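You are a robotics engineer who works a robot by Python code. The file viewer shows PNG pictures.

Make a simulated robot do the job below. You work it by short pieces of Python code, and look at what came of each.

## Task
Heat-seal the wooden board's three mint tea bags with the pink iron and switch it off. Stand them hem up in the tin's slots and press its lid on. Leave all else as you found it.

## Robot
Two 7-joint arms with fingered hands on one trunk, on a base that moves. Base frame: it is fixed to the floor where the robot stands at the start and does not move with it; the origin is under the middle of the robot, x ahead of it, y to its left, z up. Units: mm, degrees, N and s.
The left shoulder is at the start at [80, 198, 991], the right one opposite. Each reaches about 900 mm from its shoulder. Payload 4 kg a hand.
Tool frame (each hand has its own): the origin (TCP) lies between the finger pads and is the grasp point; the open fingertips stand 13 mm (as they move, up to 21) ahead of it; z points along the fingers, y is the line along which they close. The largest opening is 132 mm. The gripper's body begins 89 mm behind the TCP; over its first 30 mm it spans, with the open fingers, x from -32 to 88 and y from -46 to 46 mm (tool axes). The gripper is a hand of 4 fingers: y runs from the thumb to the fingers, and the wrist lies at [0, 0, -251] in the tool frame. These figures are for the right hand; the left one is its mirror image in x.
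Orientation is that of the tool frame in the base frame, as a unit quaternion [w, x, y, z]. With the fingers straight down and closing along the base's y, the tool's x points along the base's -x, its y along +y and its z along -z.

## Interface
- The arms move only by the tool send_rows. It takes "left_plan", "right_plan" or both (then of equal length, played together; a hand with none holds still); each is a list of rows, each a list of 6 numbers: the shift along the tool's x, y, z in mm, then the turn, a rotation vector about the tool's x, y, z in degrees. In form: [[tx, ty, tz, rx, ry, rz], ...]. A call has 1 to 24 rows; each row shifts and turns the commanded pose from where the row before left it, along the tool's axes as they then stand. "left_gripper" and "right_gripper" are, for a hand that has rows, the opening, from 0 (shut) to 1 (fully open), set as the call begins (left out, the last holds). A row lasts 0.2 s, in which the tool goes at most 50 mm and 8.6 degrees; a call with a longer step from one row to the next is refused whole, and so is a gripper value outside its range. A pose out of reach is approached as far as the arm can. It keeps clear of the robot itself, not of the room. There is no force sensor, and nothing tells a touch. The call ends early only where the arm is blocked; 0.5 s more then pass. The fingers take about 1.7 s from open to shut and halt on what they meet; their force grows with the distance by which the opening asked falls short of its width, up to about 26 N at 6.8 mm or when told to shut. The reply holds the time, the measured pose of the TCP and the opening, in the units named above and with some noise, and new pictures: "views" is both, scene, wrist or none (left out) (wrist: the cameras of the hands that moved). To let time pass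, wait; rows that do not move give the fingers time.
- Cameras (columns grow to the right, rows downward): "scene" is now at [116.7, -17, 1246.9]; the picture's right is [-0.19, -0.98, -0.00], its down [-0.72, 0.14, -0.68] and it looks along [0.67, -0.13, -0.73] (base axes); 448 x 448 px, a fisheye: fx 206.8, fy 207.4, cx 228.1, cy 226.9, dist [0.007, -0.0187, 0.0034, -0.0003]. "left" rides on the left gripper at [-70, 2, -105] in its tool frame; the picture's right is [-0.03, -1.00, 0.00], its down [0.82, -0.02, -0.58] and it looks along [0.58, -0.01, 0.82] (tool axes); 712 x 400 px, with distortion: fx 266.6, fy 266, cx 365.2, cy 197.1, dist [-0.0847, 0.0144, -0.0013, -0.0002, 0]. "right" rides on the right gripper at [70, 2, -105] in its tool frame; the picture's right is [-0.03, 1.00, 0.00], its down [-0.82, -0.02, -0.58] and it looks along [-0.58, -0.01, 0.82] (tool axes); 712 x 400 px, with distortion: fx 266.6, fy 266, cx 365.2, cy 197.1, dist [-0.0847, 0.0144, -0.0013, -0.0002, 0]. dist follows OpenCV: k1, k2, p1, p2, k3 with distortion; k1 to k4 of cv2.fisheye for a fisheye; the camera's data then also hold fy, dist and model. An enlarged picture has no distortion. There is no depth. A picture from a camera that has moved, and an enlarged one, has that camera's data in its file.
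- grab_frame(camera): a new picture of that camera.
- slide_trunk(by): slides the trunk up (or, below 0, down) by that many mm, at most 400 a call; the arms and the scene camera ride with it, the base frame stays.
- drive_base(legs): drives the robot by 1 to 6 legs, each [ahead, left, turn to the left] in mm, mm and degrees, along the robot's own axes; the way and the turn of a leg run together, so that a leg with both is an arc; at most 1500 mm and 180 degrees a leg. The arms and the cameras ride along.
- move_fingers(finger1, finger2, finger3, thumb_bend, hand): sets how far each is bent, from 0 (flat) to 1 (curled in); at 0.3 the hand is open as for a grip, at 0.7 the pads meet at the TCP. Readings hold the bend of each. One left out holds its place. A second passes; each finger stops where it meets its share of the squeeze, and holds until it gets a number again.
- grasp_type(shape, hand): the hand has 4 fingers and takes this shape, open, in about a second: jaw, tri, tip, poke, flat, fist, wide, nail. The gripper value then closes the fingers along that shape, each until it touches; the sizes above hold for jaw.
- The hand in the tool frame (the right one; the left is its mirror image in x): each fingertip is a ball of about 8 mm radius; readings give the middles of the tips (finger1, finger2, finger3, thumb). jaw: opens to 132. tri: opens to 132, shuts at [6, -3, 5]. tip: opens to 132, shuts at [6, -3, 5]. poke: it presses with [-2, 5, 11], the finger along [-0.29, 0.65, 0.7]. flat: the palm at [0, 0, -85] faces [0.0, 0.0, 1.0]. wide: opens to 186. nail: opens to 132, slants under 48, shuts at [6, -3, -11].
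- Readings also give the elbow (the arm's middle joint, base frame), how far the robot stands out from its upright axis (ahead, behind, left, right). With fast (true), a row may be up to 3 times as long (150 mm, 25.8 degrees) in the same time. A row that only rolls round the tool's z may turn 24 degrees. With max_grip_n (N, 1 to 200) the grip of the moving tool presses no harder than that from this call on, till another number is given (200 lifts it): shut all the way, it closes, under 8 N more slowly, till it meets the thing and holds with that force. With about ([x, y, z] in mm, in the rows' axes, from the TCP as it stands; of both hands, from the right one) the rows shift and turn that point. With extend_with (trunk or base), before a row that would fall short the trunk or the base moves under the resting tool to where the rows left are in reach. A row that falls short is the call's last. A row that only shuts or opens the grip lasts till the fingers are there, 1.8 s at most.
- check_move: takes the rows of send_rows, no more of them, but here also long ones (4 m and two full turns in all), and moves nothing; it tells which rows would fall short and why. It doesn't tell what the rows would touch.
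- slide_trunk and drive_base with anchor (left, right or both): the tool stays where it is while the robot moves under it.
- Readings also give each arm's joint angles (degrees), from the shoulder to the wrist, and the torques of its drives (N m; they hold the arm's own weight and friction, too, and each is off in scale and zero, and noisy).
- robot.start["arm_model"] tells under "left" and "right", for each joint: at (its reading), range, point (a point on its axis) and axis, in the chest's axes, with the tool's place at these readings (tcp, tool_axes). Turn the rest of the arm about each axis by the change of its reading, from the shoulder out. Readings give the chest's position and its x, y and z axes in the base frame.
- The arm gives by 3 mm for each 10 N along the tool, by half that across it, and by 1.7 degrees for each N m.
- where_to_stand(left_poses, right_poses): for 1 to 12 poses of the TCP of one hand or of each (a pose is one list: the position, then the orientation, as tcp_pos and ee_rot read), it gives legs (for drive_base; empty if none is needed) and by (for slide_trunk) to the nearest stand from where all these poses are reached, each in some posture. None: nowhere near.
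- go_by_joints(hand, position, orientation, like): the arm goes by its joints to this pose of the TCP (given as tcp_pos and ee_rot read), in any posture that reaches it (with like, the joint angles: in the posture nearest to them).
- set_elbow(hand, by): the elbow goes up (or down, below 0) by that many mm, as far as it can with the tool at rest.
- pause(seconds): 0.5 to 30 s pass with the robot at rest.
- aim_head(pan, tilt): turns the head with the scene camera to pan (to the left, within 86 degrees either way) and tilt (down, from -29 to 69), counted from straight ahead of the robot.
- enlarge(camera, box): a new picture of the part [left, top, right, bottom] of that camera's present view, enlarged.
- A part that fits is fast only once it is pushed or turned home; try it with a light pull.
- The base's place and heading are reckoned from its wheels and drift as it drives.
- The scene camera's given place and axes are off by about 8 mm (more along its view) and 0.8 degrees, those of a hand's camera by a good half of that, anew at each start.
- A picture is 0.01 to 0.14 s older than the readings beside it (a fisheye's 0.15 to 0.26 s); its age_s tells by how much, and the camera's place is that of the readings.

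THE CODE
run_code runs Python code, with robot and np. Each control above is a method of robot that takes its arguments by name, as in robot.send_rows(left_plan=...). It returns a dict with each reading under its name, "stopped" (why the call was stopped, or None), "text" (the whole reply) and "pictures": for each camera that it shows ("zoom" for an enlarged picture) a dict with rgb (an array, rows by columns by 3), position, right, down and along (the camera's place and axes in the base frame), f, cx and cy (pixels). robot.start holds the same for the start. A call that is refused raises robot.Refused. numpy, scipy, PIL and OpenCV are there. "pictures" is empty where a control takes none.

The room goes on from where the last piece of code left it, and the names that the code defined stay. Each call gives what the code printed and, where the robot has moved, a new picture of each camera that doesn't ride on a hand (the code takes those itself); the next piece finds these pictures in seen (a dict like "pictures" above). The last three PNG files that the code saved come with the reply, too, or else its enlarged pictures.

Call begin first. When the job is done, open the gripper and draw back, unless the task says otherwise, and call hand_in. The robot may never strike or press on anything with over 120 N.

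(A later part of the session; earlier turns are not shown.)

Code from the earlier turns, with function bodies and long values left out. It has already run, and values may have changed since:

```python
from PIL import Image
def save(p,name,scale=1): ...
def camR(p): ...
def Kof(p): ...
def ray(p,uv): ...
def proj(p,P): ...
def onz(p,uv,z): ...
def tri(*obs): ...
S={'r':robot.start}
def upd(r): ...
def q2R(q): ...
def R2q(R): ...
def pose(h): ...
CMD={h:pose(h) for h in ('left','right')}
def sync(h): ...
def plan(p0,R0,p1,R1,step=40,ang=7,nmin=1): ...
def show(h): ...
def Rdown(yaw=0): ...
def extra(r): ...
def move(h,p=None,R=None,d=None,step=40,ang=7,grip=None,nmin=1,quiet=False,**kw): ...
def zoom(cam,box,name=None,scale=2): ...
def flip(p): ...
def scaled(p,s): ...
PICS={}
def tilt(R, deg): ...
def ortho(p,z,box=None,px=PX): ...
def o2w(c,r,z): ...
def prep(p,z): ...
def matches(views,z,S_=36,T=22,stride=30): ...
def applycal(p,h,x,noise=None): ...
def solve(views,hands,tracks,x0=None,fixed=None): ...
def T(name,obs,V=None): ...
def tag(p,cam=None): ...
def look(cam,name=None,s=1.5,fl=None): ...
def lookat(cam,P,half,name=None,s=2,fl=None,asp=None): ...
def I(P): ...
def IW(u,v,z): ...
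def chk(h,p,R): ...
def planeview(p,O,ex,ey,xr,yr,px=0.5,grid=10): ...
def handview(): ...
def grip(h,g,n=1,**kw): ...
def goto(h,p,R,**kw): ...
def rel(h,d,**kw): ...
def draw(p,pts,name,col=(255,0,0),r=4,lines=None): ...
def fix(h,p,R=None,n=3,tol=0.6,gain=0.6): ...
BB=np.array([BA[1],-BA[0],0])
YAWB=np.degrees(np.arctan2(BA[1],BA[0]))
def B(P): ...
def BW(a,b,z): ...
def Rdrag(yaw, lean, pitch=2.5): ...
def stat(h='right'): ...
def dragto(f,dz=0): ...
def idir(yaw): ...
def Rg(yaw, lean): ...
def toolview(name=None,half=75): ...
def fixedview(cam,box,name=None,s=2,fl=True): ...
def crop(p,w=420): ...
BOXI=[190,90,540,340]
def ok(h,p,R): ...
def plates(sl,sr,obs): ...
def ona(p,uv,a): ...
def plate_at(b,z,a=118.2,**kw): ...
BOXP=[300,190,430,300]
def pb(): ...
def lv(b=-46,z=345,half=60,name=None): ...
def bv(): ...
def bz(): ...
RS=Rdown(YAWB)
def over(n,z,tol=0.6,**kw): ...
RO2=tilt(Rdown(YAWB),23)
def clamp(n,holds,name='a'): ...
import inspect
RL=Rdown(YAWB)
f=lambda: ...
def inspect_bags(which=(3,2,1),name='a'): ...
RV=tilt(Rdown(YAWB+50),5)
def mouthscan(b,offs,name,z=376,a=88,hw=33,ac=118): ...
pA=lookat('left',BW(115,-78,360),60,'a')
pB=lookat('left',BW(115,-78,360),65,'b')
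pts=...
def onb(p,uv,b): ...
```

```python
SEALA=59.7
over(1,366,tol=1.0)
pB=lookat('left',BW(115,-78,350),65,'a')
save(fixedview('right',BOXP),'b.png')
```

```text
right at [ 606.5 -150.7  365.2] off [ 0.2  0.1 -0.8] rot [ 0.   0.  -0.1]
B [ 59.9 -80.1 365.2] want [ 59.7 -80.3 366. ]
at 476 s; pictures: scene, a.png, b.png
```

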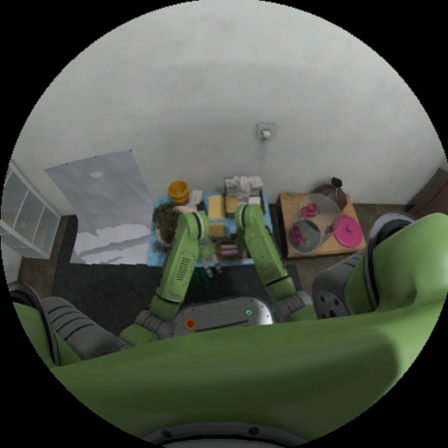

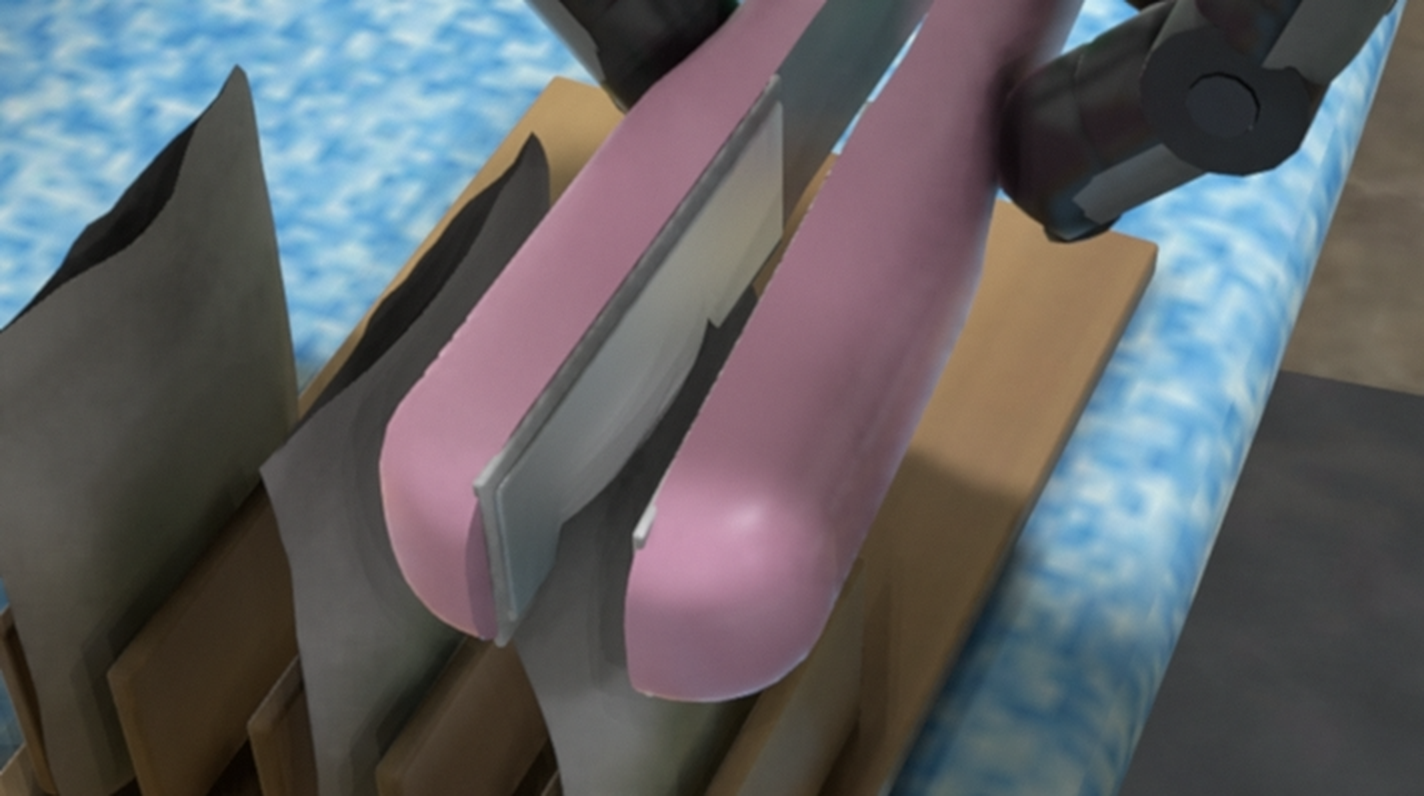

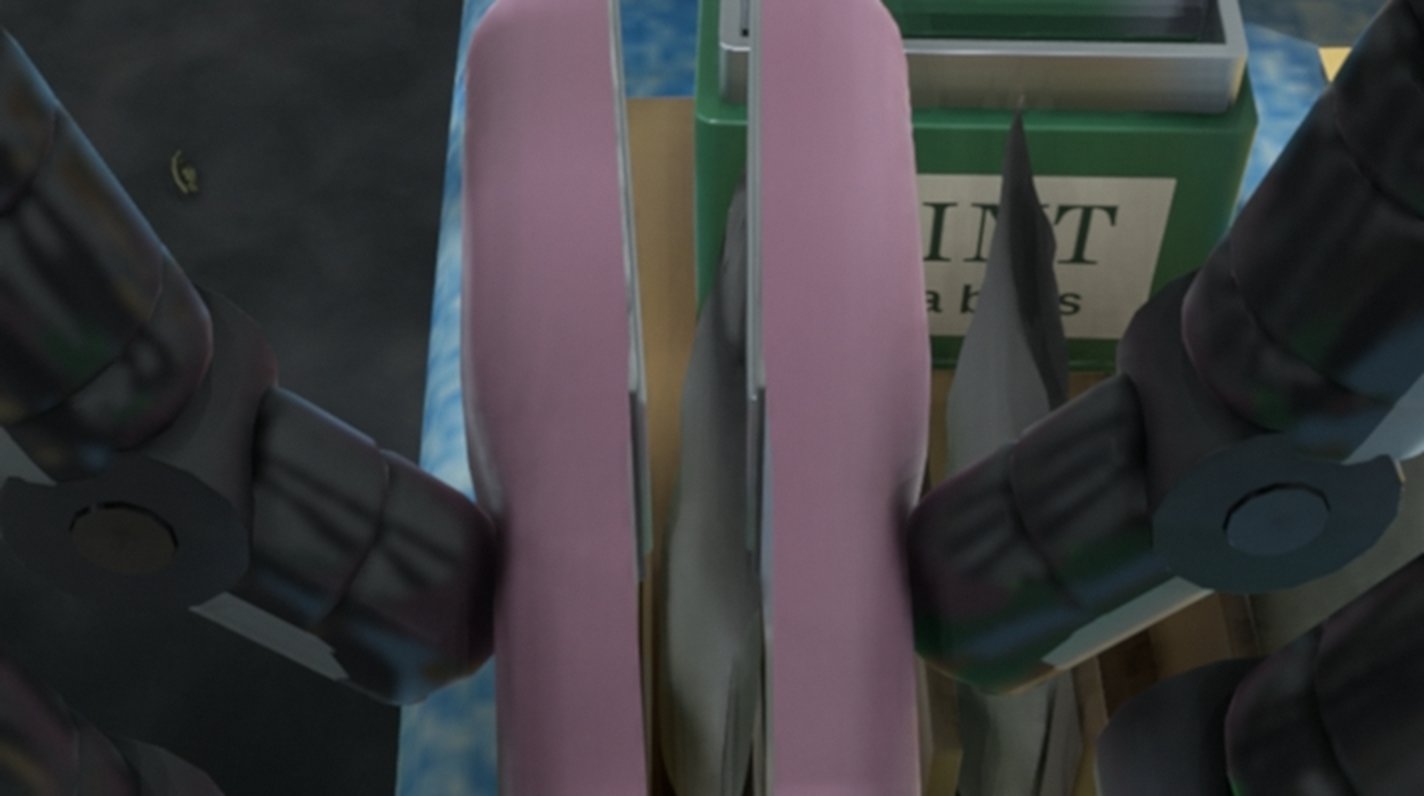

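```python
over(1,386,tol=2.0)
pB=lookat('left',BW(115,-78,345),65,'a')
save(fixedview('right',BOXP),'b.png')
```

```text
right at [ 606.9 -151.1  387.5] off [ 0.6 -0.3  1.5] rot [-0.  -0.2 -0.1]
B [ 59.5 -79.6 387.5] want [ 59.7 -80.3 386. ]
at 478 s; pictures: scene, a.png, b.png
```

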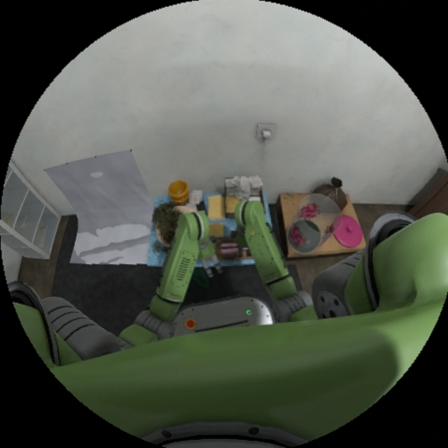

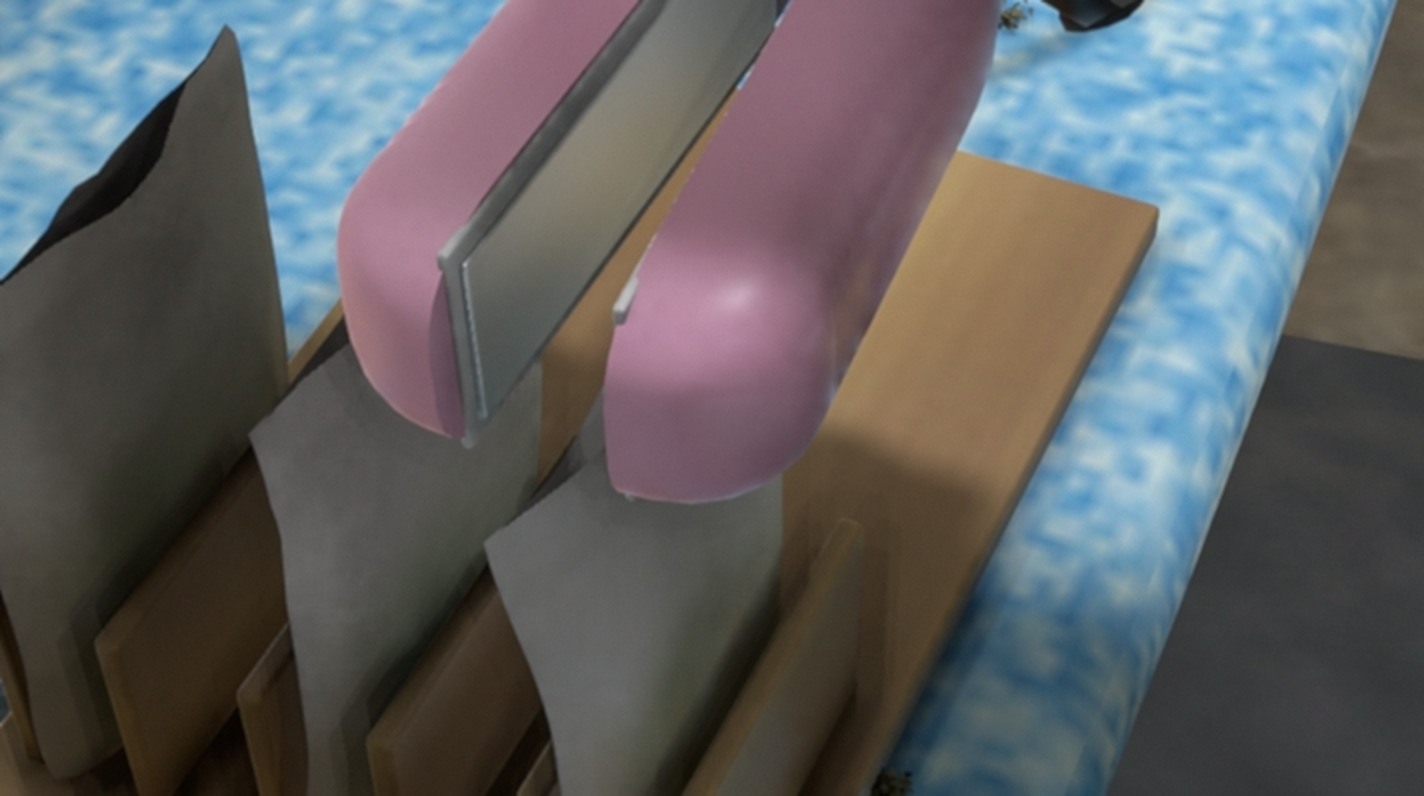

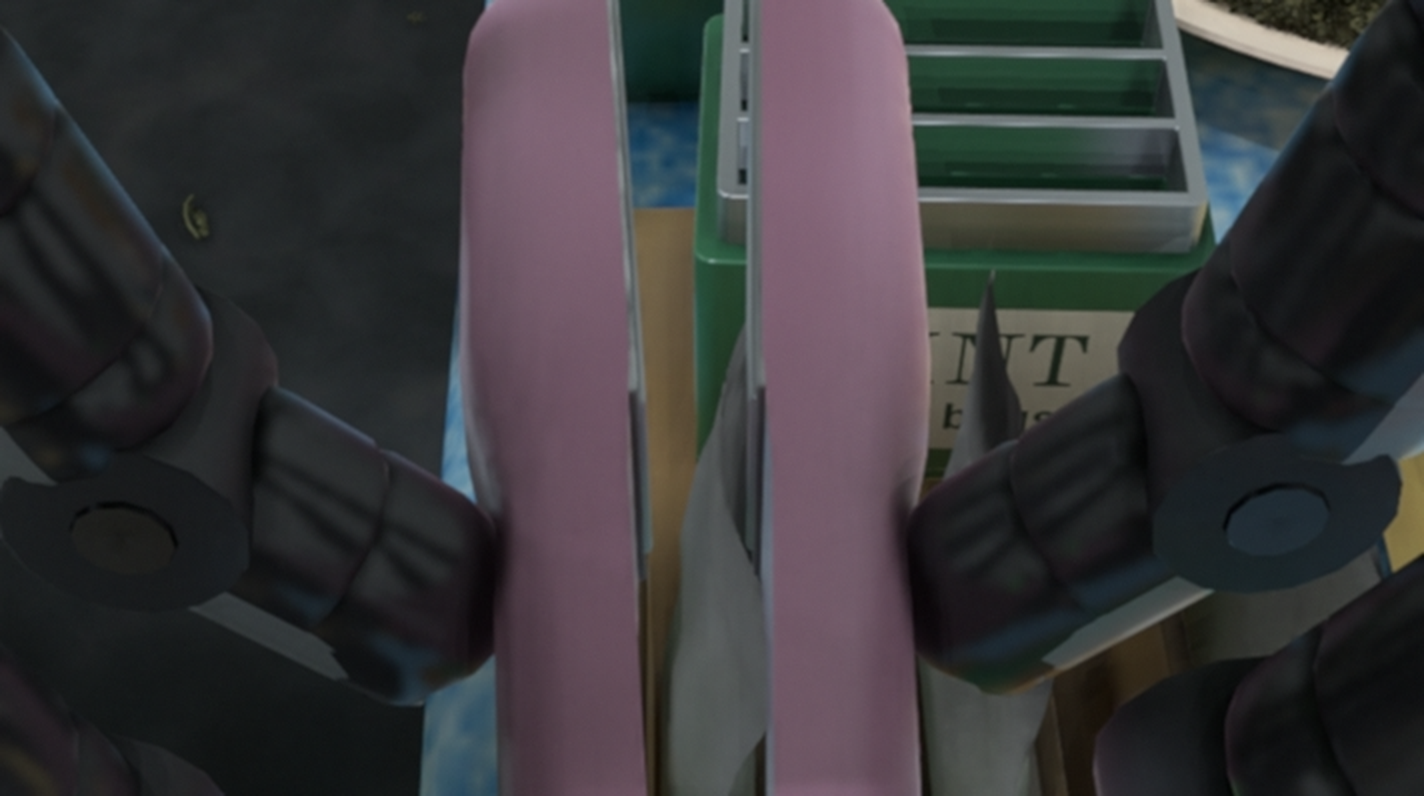

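```python
move('left',BW(266,-78,415),RO2,quiet=True)
move('left',BW(266,-72,376),RO2,quiet=True)
save(lv(-75,352,50),'a.png')
print(B(pose('right')[0]))
```

```text
[ 59.7 -79.3 387.4]
at 480 s; pictures: scene, a.png
```

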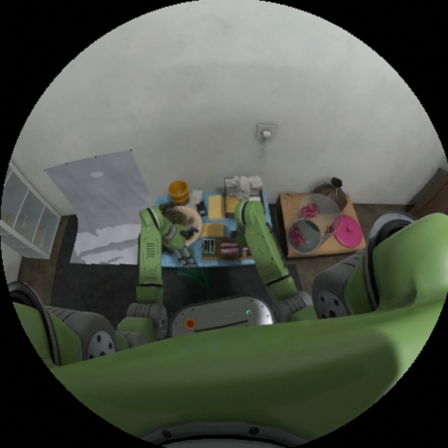

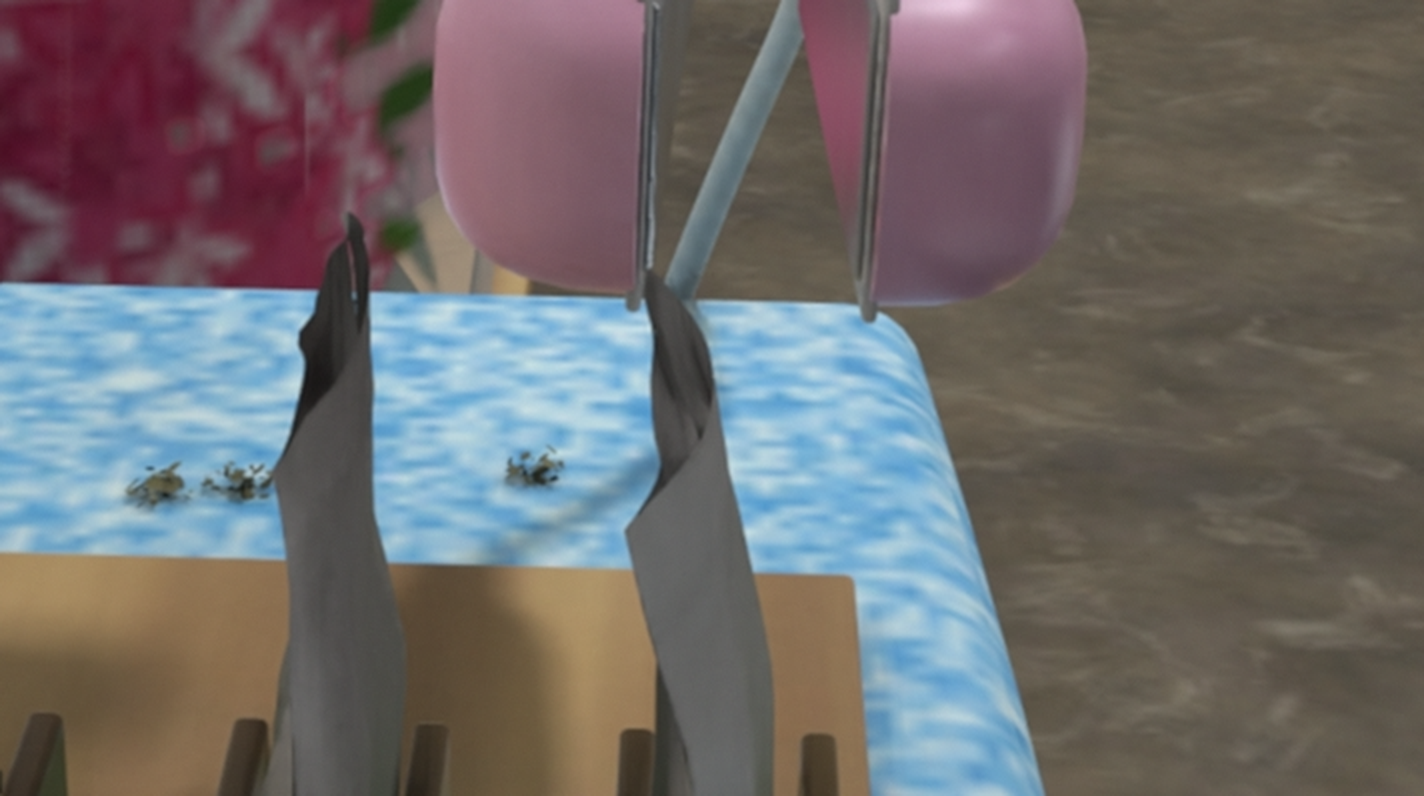

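```python
def overb(b,z,tol=0.7,a=None):
    t=BW(SEALA if a is None else a,b,z)
    e=CMD['right'][0]-pose('right')[0]
    move('right',t+e,CMD['right'][1],quiet=True);fix('right',t,RS,n=4,tol=tol,gain=0.5);print('B',B(pose('right')[0]),'want',B(t))
overb(-73.5,385)
overb(-73.5,375)
save(lv(-75,352,50),'a.png')
save(fixedview('right',BOXP),'b.png')
```

```text
right at [ 612.5 -151.8  385.3] off [-0.4  0.1  0.3] rot [-0.2  0.   0. ]
B [ 59.8 -74.  385.3] want [ 59.7 -73.5 385. ]
right at [ 613.9 -152.   372.2] off [ 1.  -0.1 -2.8] rot [-0.1  0.2 -0. ]
B [ 59.8 -72.5 372.2] want [ 59.7 -73.5 375. ]
at 483 s; pictures: scene, a.png, b.png
```

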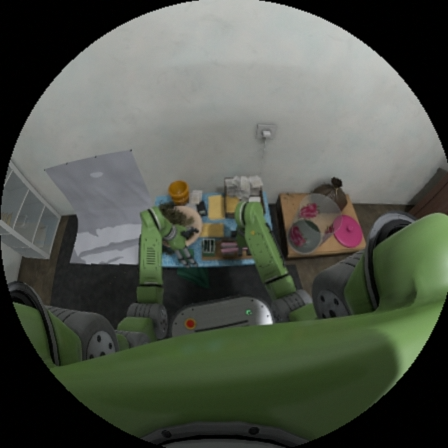

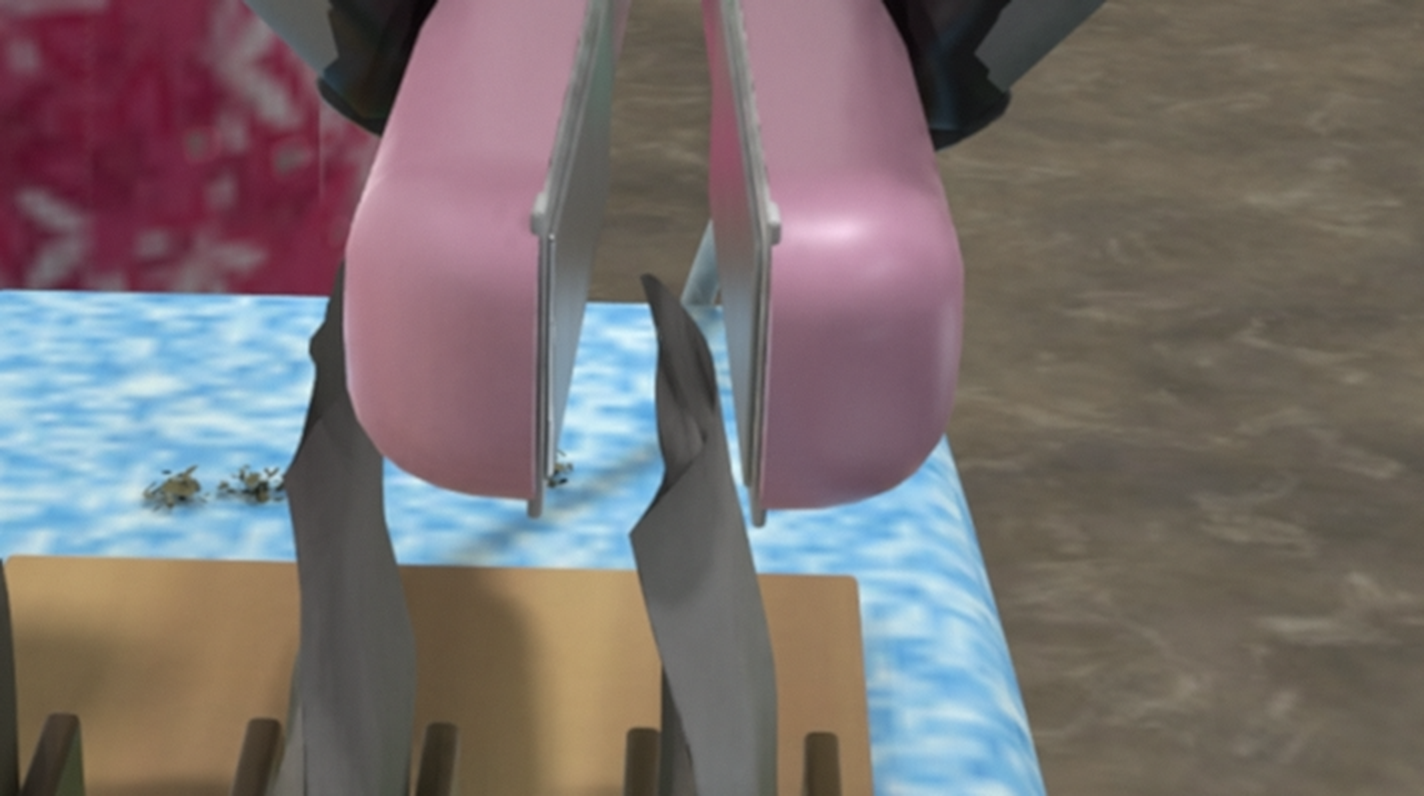

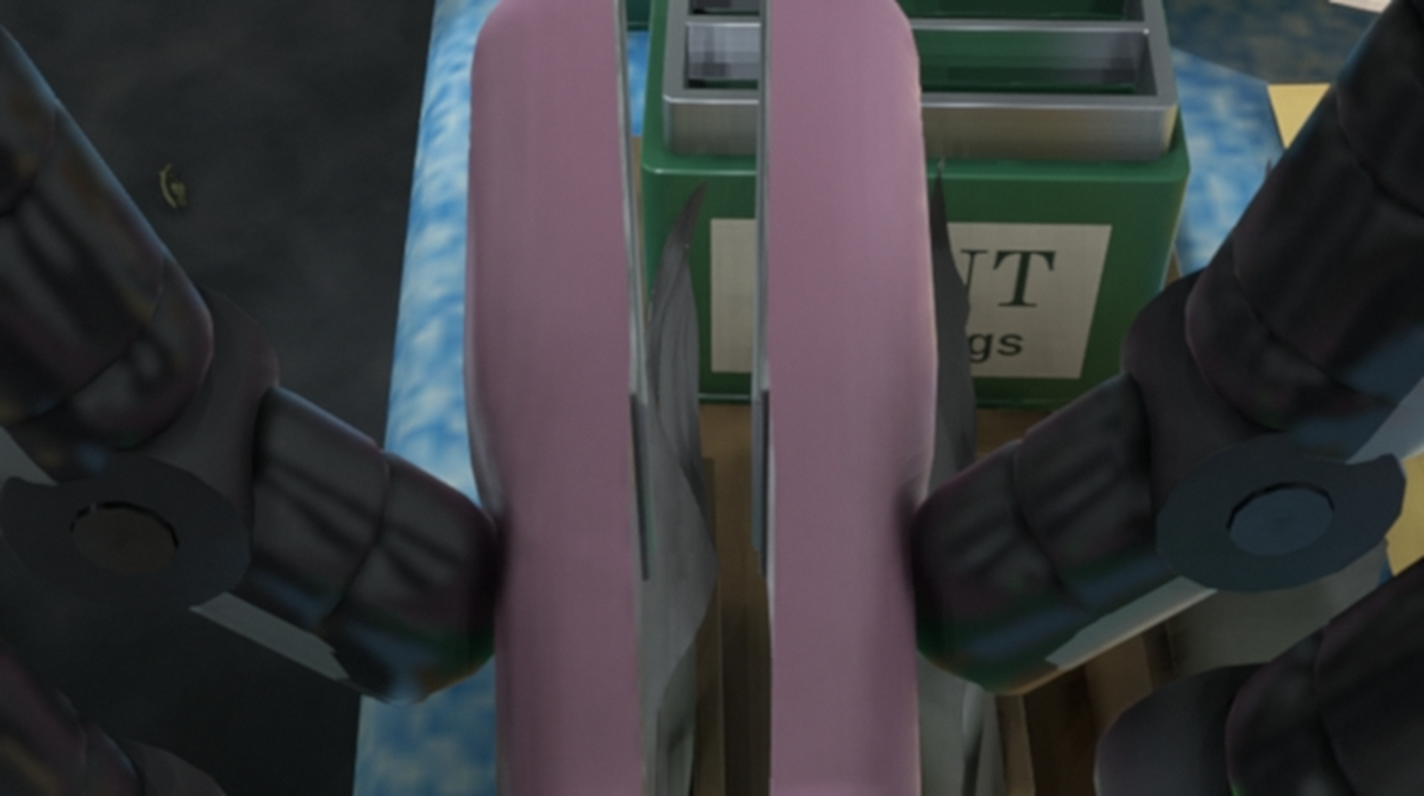

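```python
overb(-74.5,370,tol=1.2)
overb(-75.5,362,tol=1.2)
im1=crop(lv(-75,348,50),600)
overb(-77.5,353.5,tol=0.8)
im2=crop(lv(-75,348,50),600)
Image.fromarray(np.hstack([im1,im2])).save('a.png')
save(fixedview('right',BOXP),'b.png')
```

```text
right at [ 611.4 -152.   370.7] off [-0.6 -0.2  0.7] rot [-0.1  0.2 -0. ]
B [ 59.4 -75.  370.7] want [ 59.7 -74.5 370. ]
right at [ 611.1 -152.1  361.5] off [ 0.1 -0.5 -0.5] rot [-0.1 -0.1  0. ]
B [ 59.2 -75.3 361.5] want [ 59.7 -75.5 362. ]
right at [ 609.8 -151.1  353.4] off [ 0.8  0.2 -0.1] rot [-0.1  0.2  0.1]
B [ 60.  -76.7 353.4] want [ 59.7 -77.5 353.5]
at 487 s; pictures: scene, a.png, b.png
```

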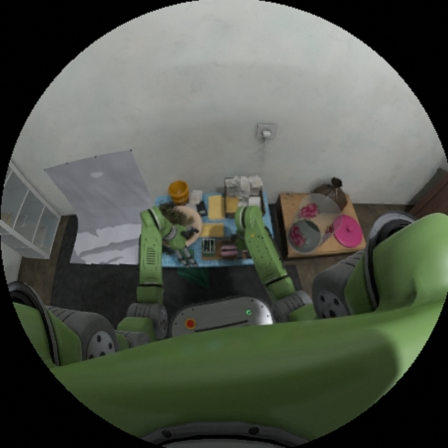

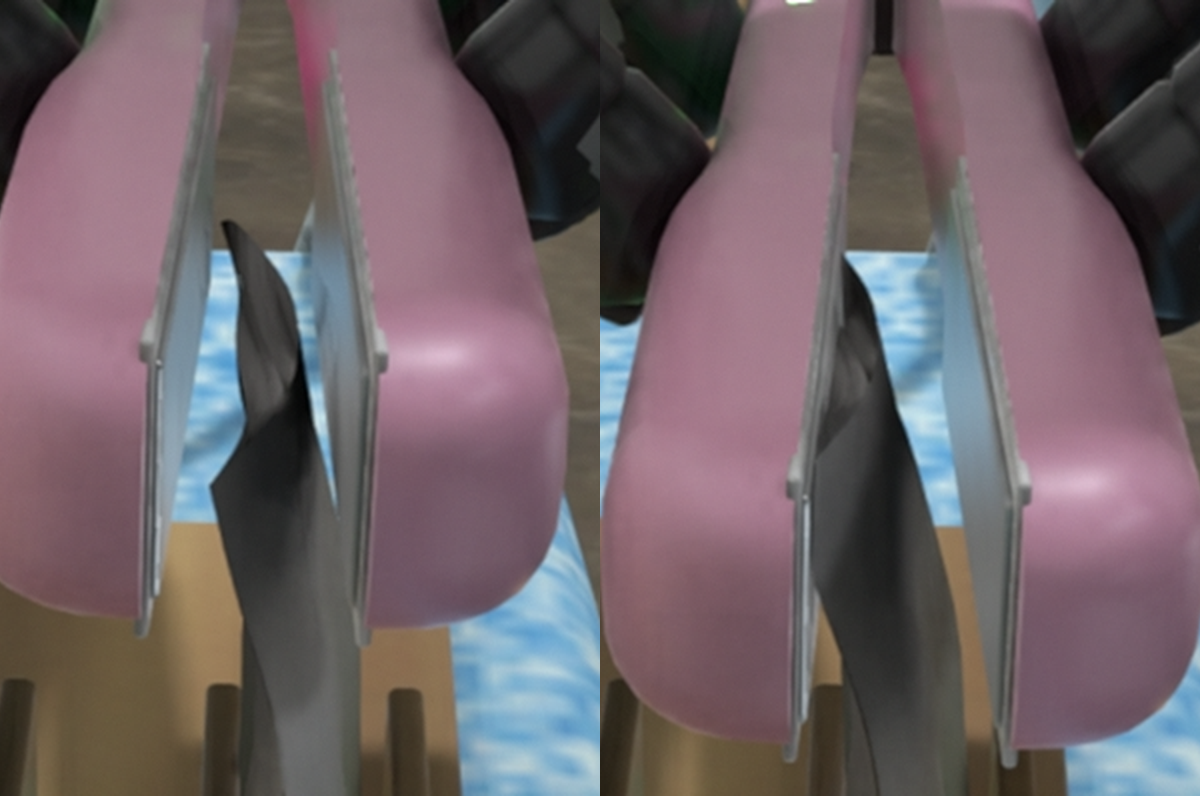

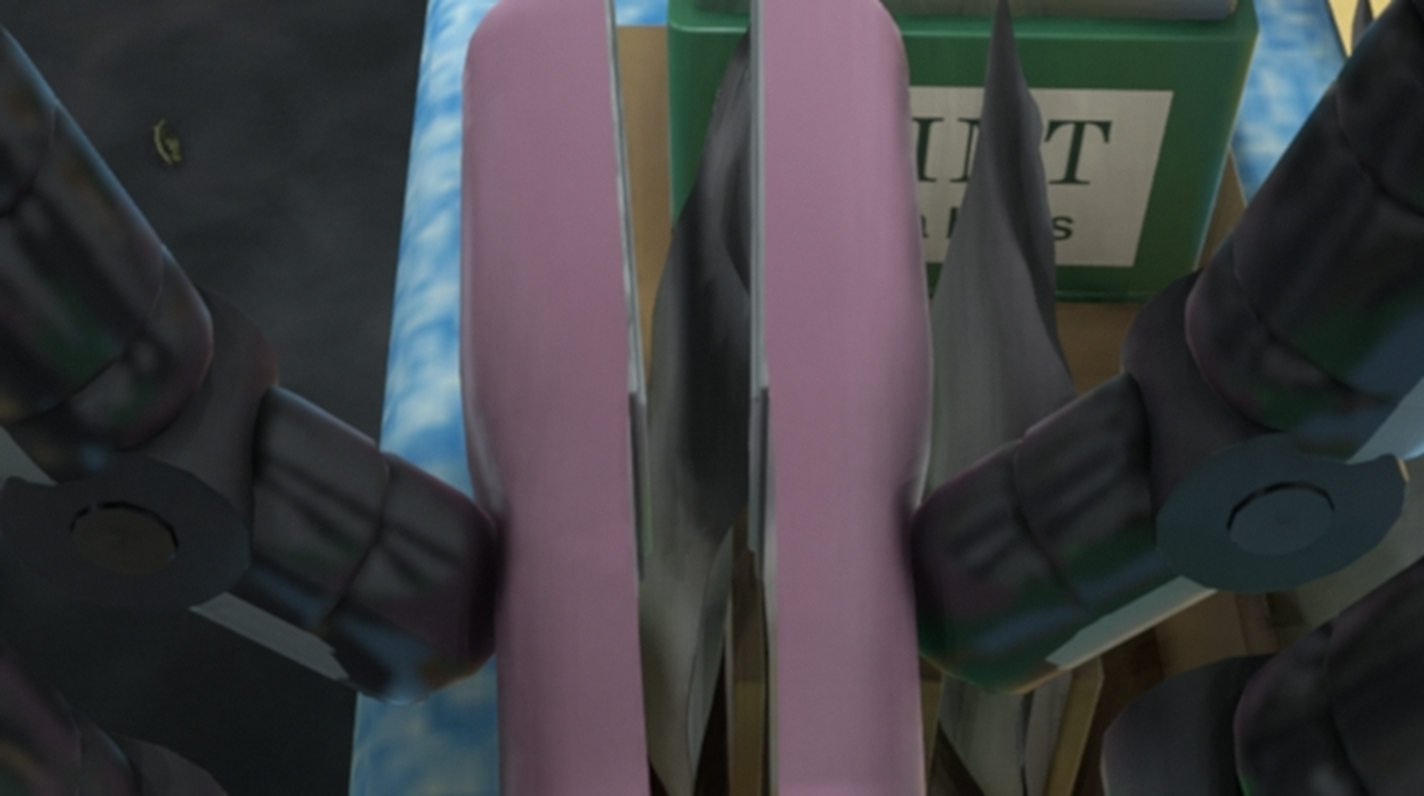

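```python
uv=proj(robot.grab_frame(camera='left')['pictures']['left'],BW(118,-76,347));box=[int(uv[0]-62),int(uv[1]-35),int(uv[0]+62),int(uv[1]+35)]
f=lambda: crop(fixedview('left',box),280)
t0=S['r']['time']
r=grip('right',0.0,max_grip_n=200);ts=[r['time']]
ims=[f()];rs=[crop(fixedview('right',BOXI),280)]
for h in (2.0,1.8,1.6):
    r=upd(robot.pause(seconds=h));ts.append(r['time'])
    ims.append(f());rs.append(crop(fixedview('right',BOXI),280))
r=grip('right',0.0,max_grip_n=3);ts.append(r['time'])
r=upd(robot.pause(seconds=1));ims.append(f());rs.append(crop(fixedview('right',BOXI),280))
print(t0,ts)
Image.fromarray(np.hstack(ims)).save('a.png')
Image.fromarray(np.hstack(rs)).save('b.png')
```

```text
open 25.1 bend [0.66, 0.65, 0.65, 0.63] [[18.3, 17.2, 4.1], [-18.8, 17.4, 2.6], [-17.5, -17.3, 2.8], [17.9, -17.2, 4.1]] []
open 24.3 bend [0.65, 0.65, 0.64, 0.63] [[17.7, 16.4, 5.1], [-17.2, 18.0, 4.3], [-17.8, -19.5, 5.1], [18.7, -17.5, 3.8]] []
487.1 [487.8, 490.1, 491.9, 493.5, 494.2]
at 495 s; pictures: scene, a.png, b.png
```

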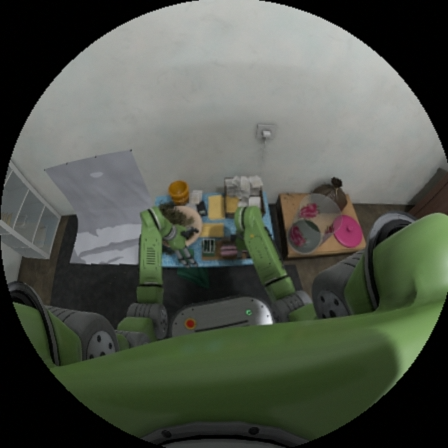

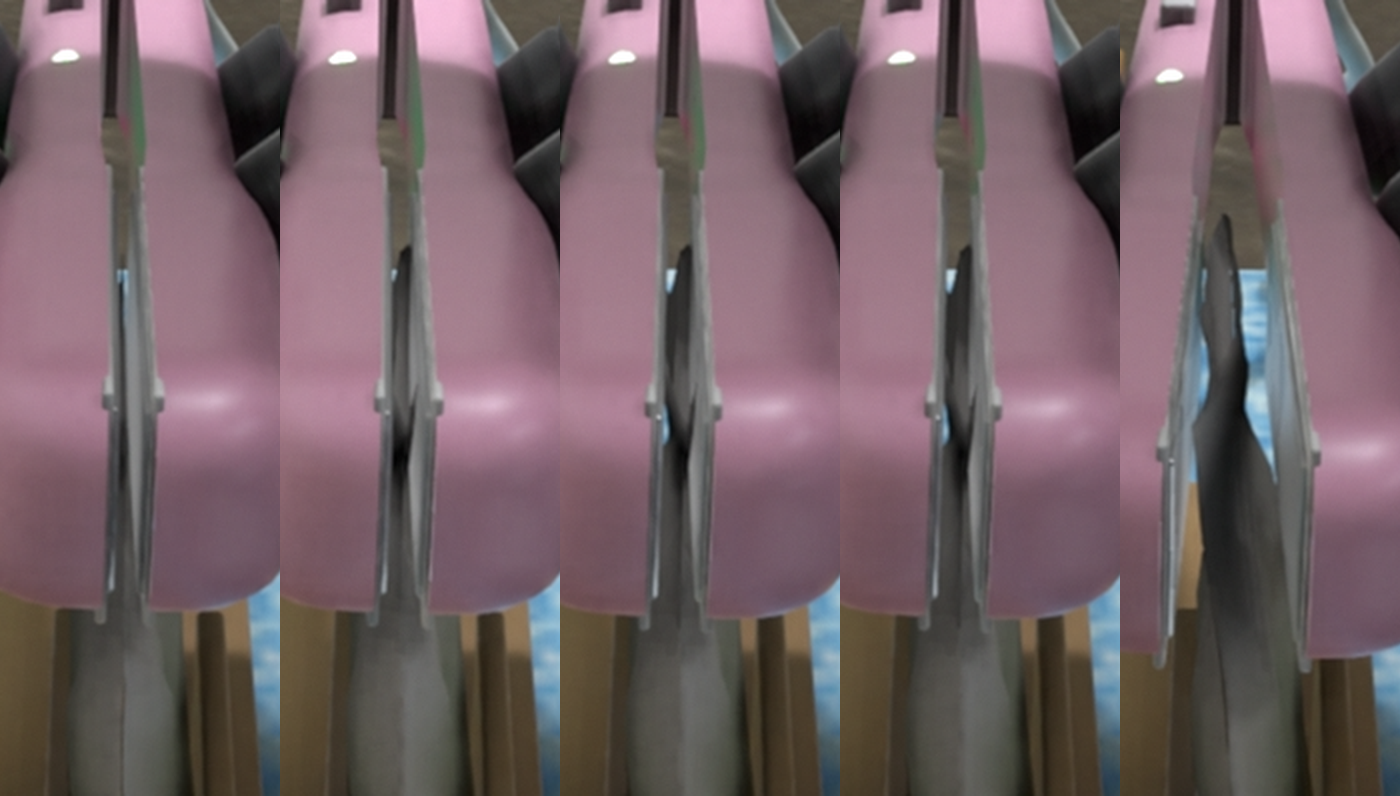

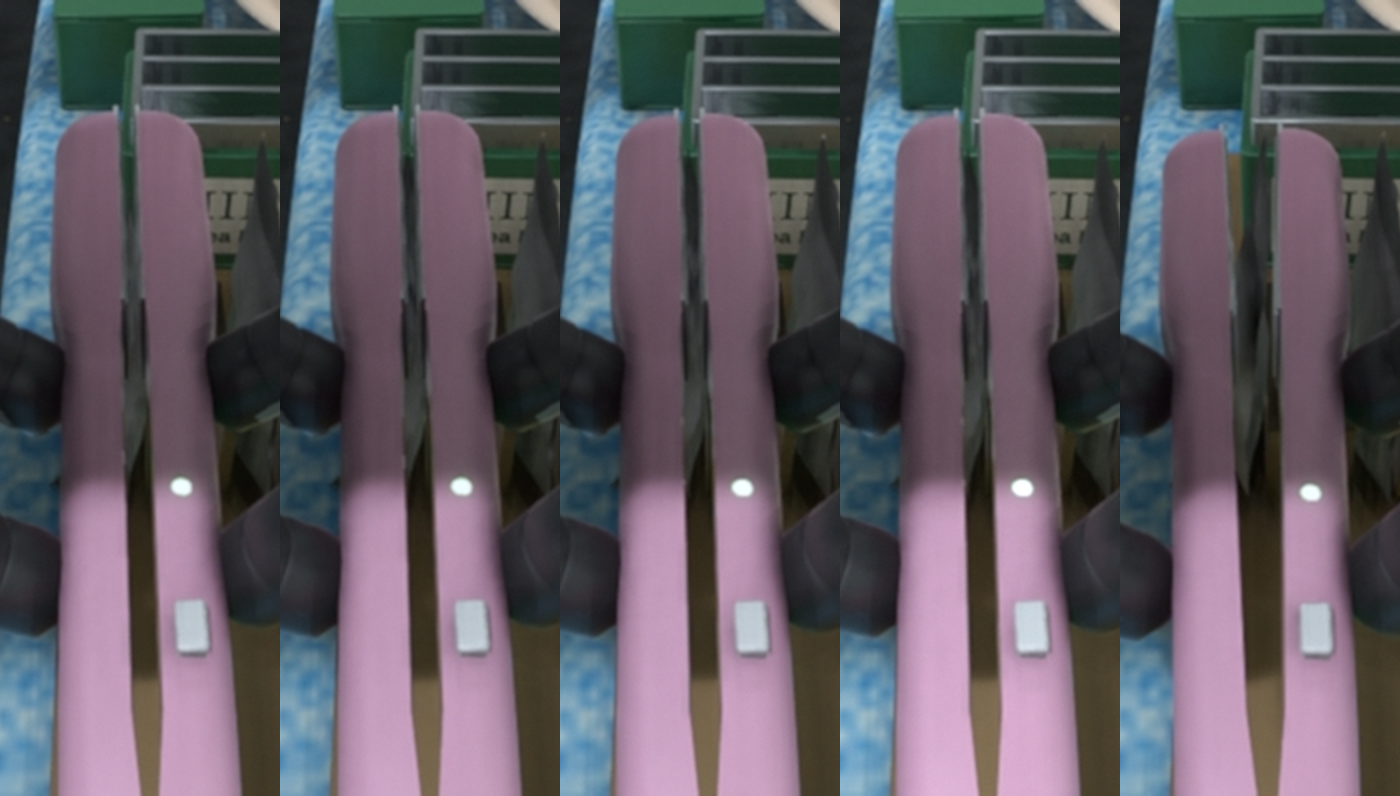

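```python
overb(-76,386,tol=2.5)
r=grip('right',0.0,max_grip_n=7)
save(lv(-70,345,50),'b.png')
move('right',BW(-75,-20,410),CMD['right'][1],quiet=True)
move('left',BW(266,-70,415),CMD['left'][1],quiet=True)
move('left',BW(190,-110,405),RV,quiet=True)
p=lookat('left',BW(118,-62,338),60,'c')
move('left',BW(150,-75,410),RL,quiet=True)
move('left',BW(90,-75,392),RL,quiet=True)
mouthscan(-76,[12,6,0,-6,-12],'a')
```

```text
right at [ 609.  -152.   385.9] off [-1.5 -0.5 -0.1] rot [-0.2  0.   0.1]
B [ 59.  -77.4 385.9] want [ 59.7 -76.  386. ]
open 25.3 bend [0.65, 0.65, 0.64, 0.63] [[17.7, 15.7, 4.0], [-18.0, 17.8, 3.9], [-17.6, -17.7, 3.8], [18.9, -17.8, 4.2]] []
[158.2 -64.3 479.2]
[158.2 -71.5 480.7]
[158.7 -76.3 480.7]
[158.1 -82.1 481. ]
[157.1 -89.3 479.9]
at 507 s; pictures: scene, b.png, c.png, a.png
```

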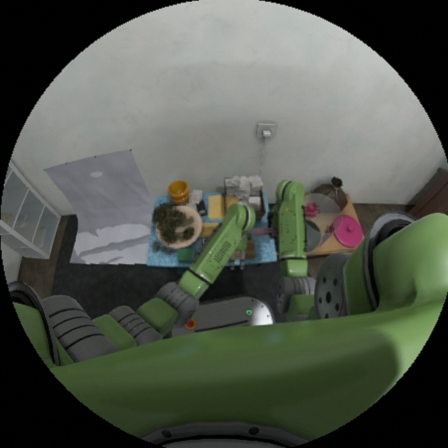

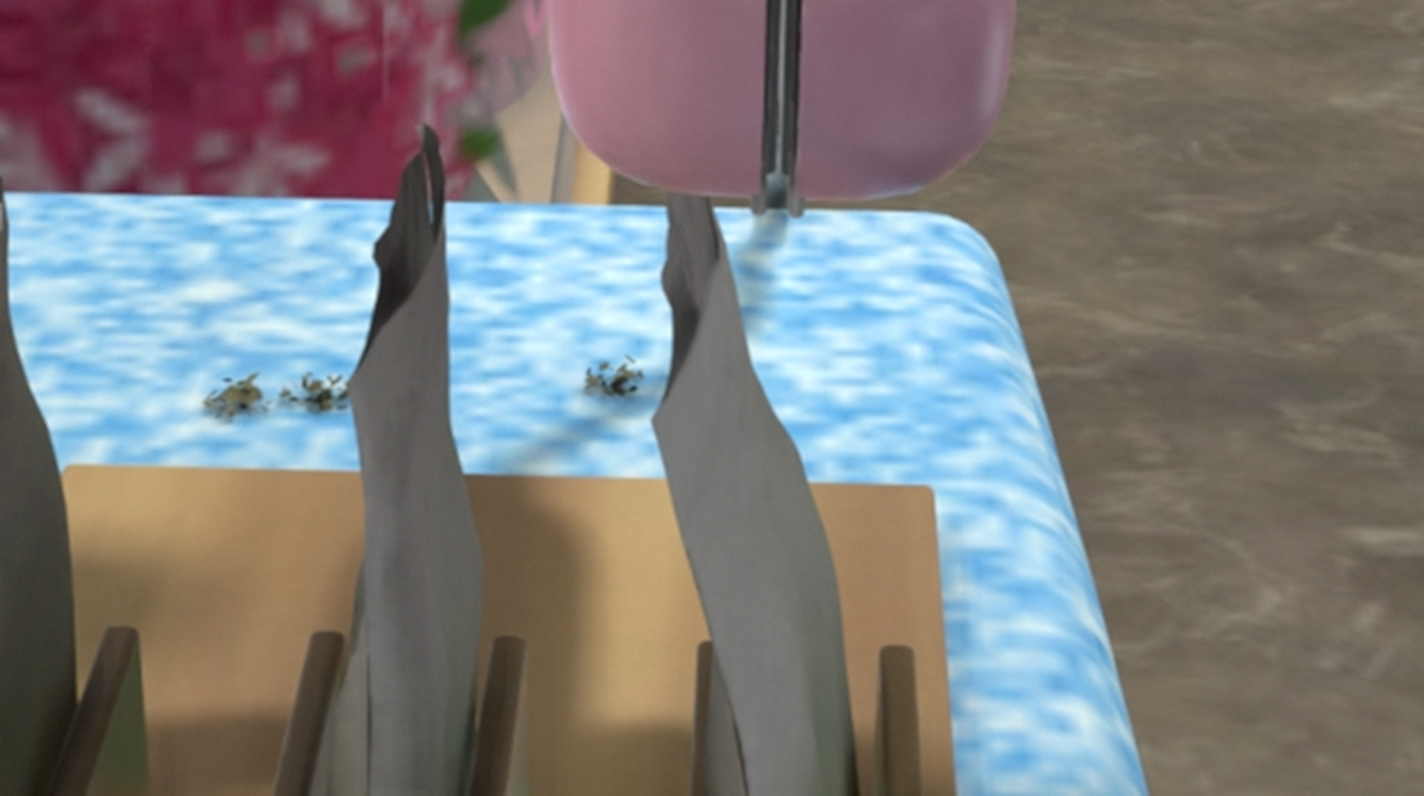

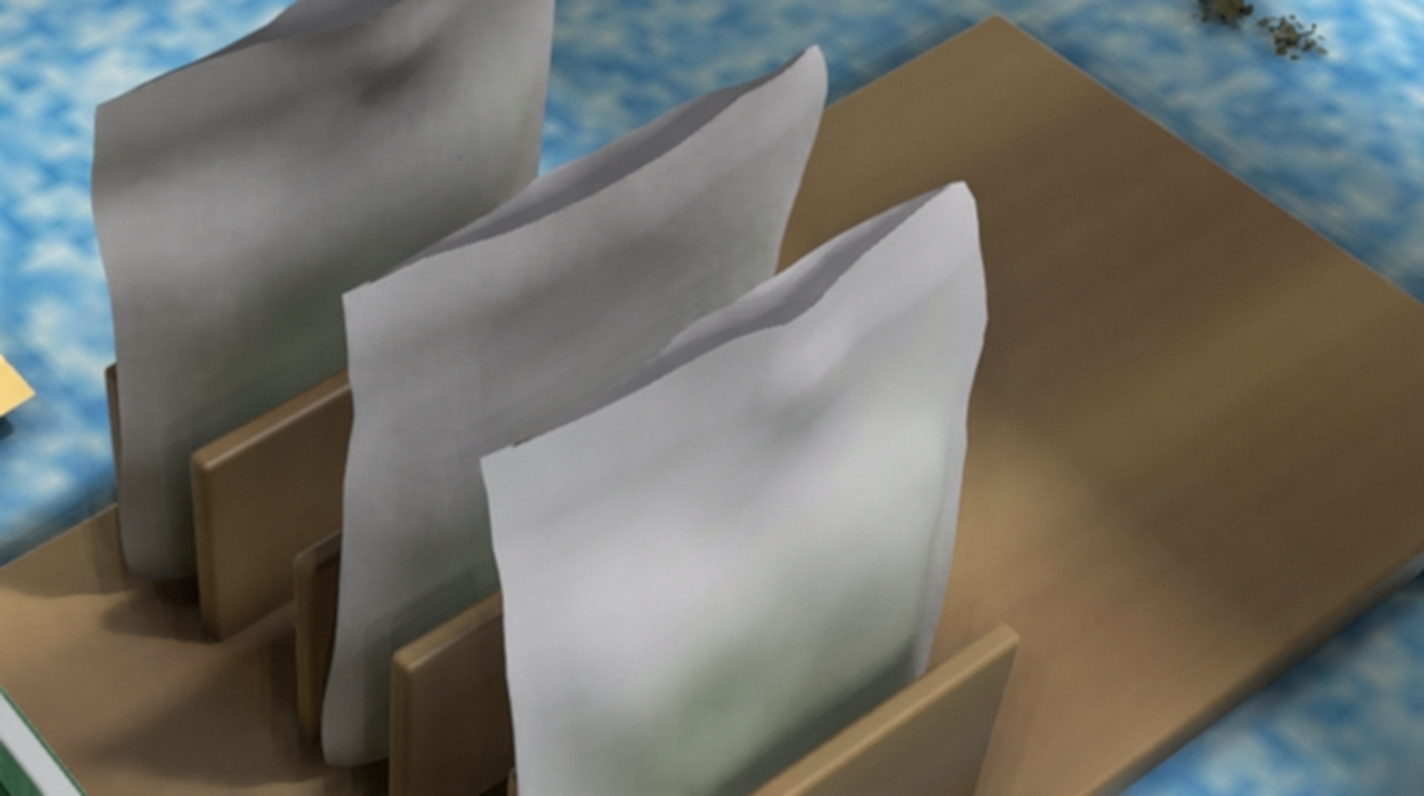

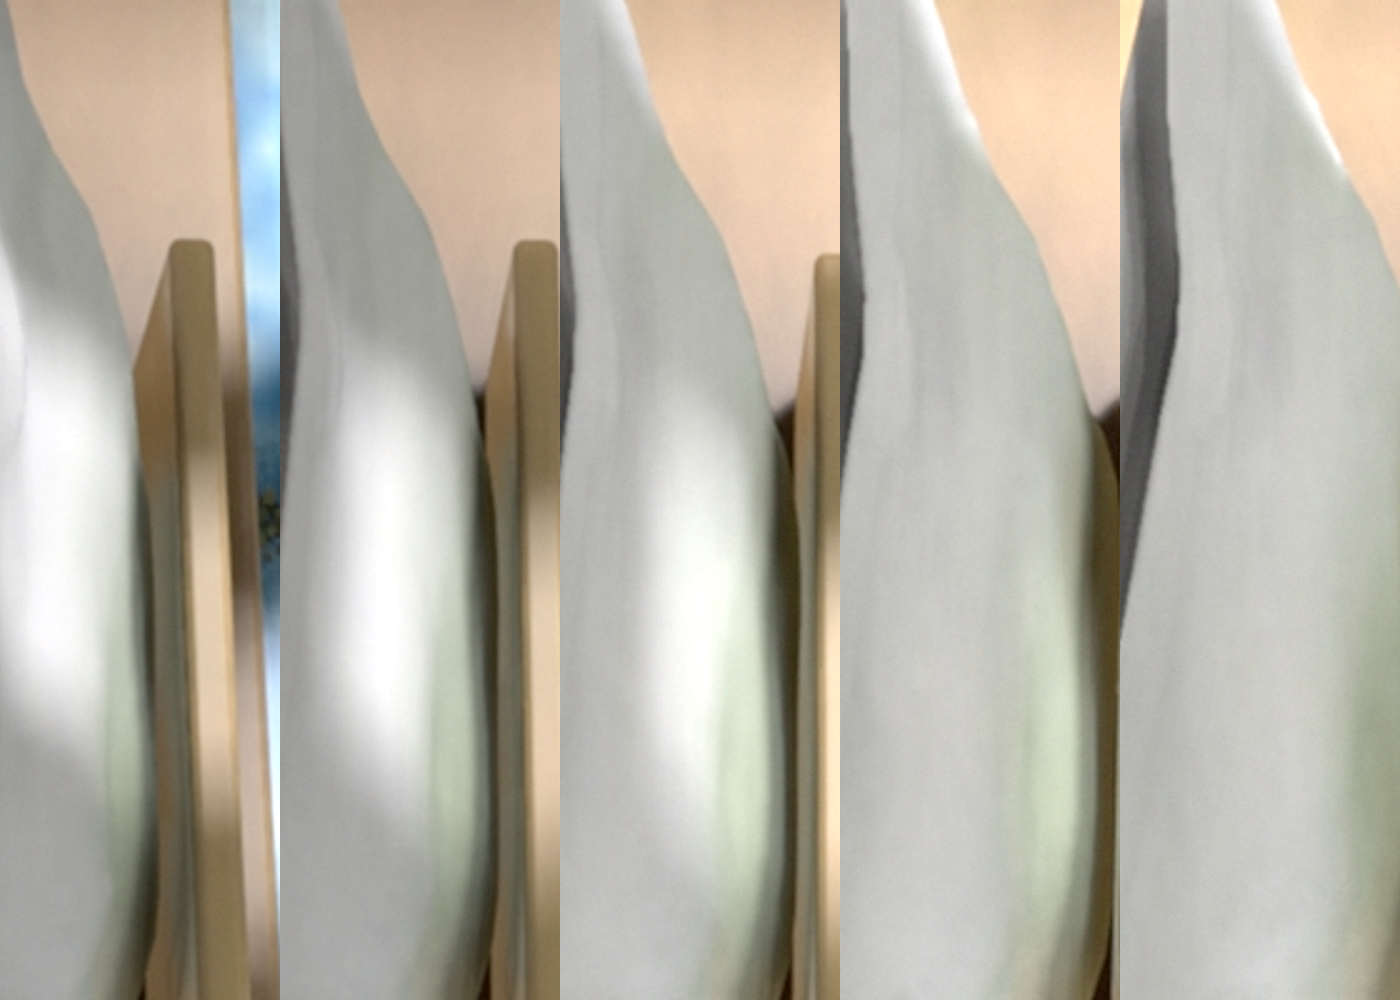

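```python
mouthscan(-69,[34,26,18,10,2],'a')
```

```text
[160.1 -36.2 479.8]
[158.5 -44.4 480.5]
[158.7 -53.1 479.4]
[158.  -60.9 480.1]
[159.3 -68.2 479.3]
at 510 s; pictures: scene, a.png
```

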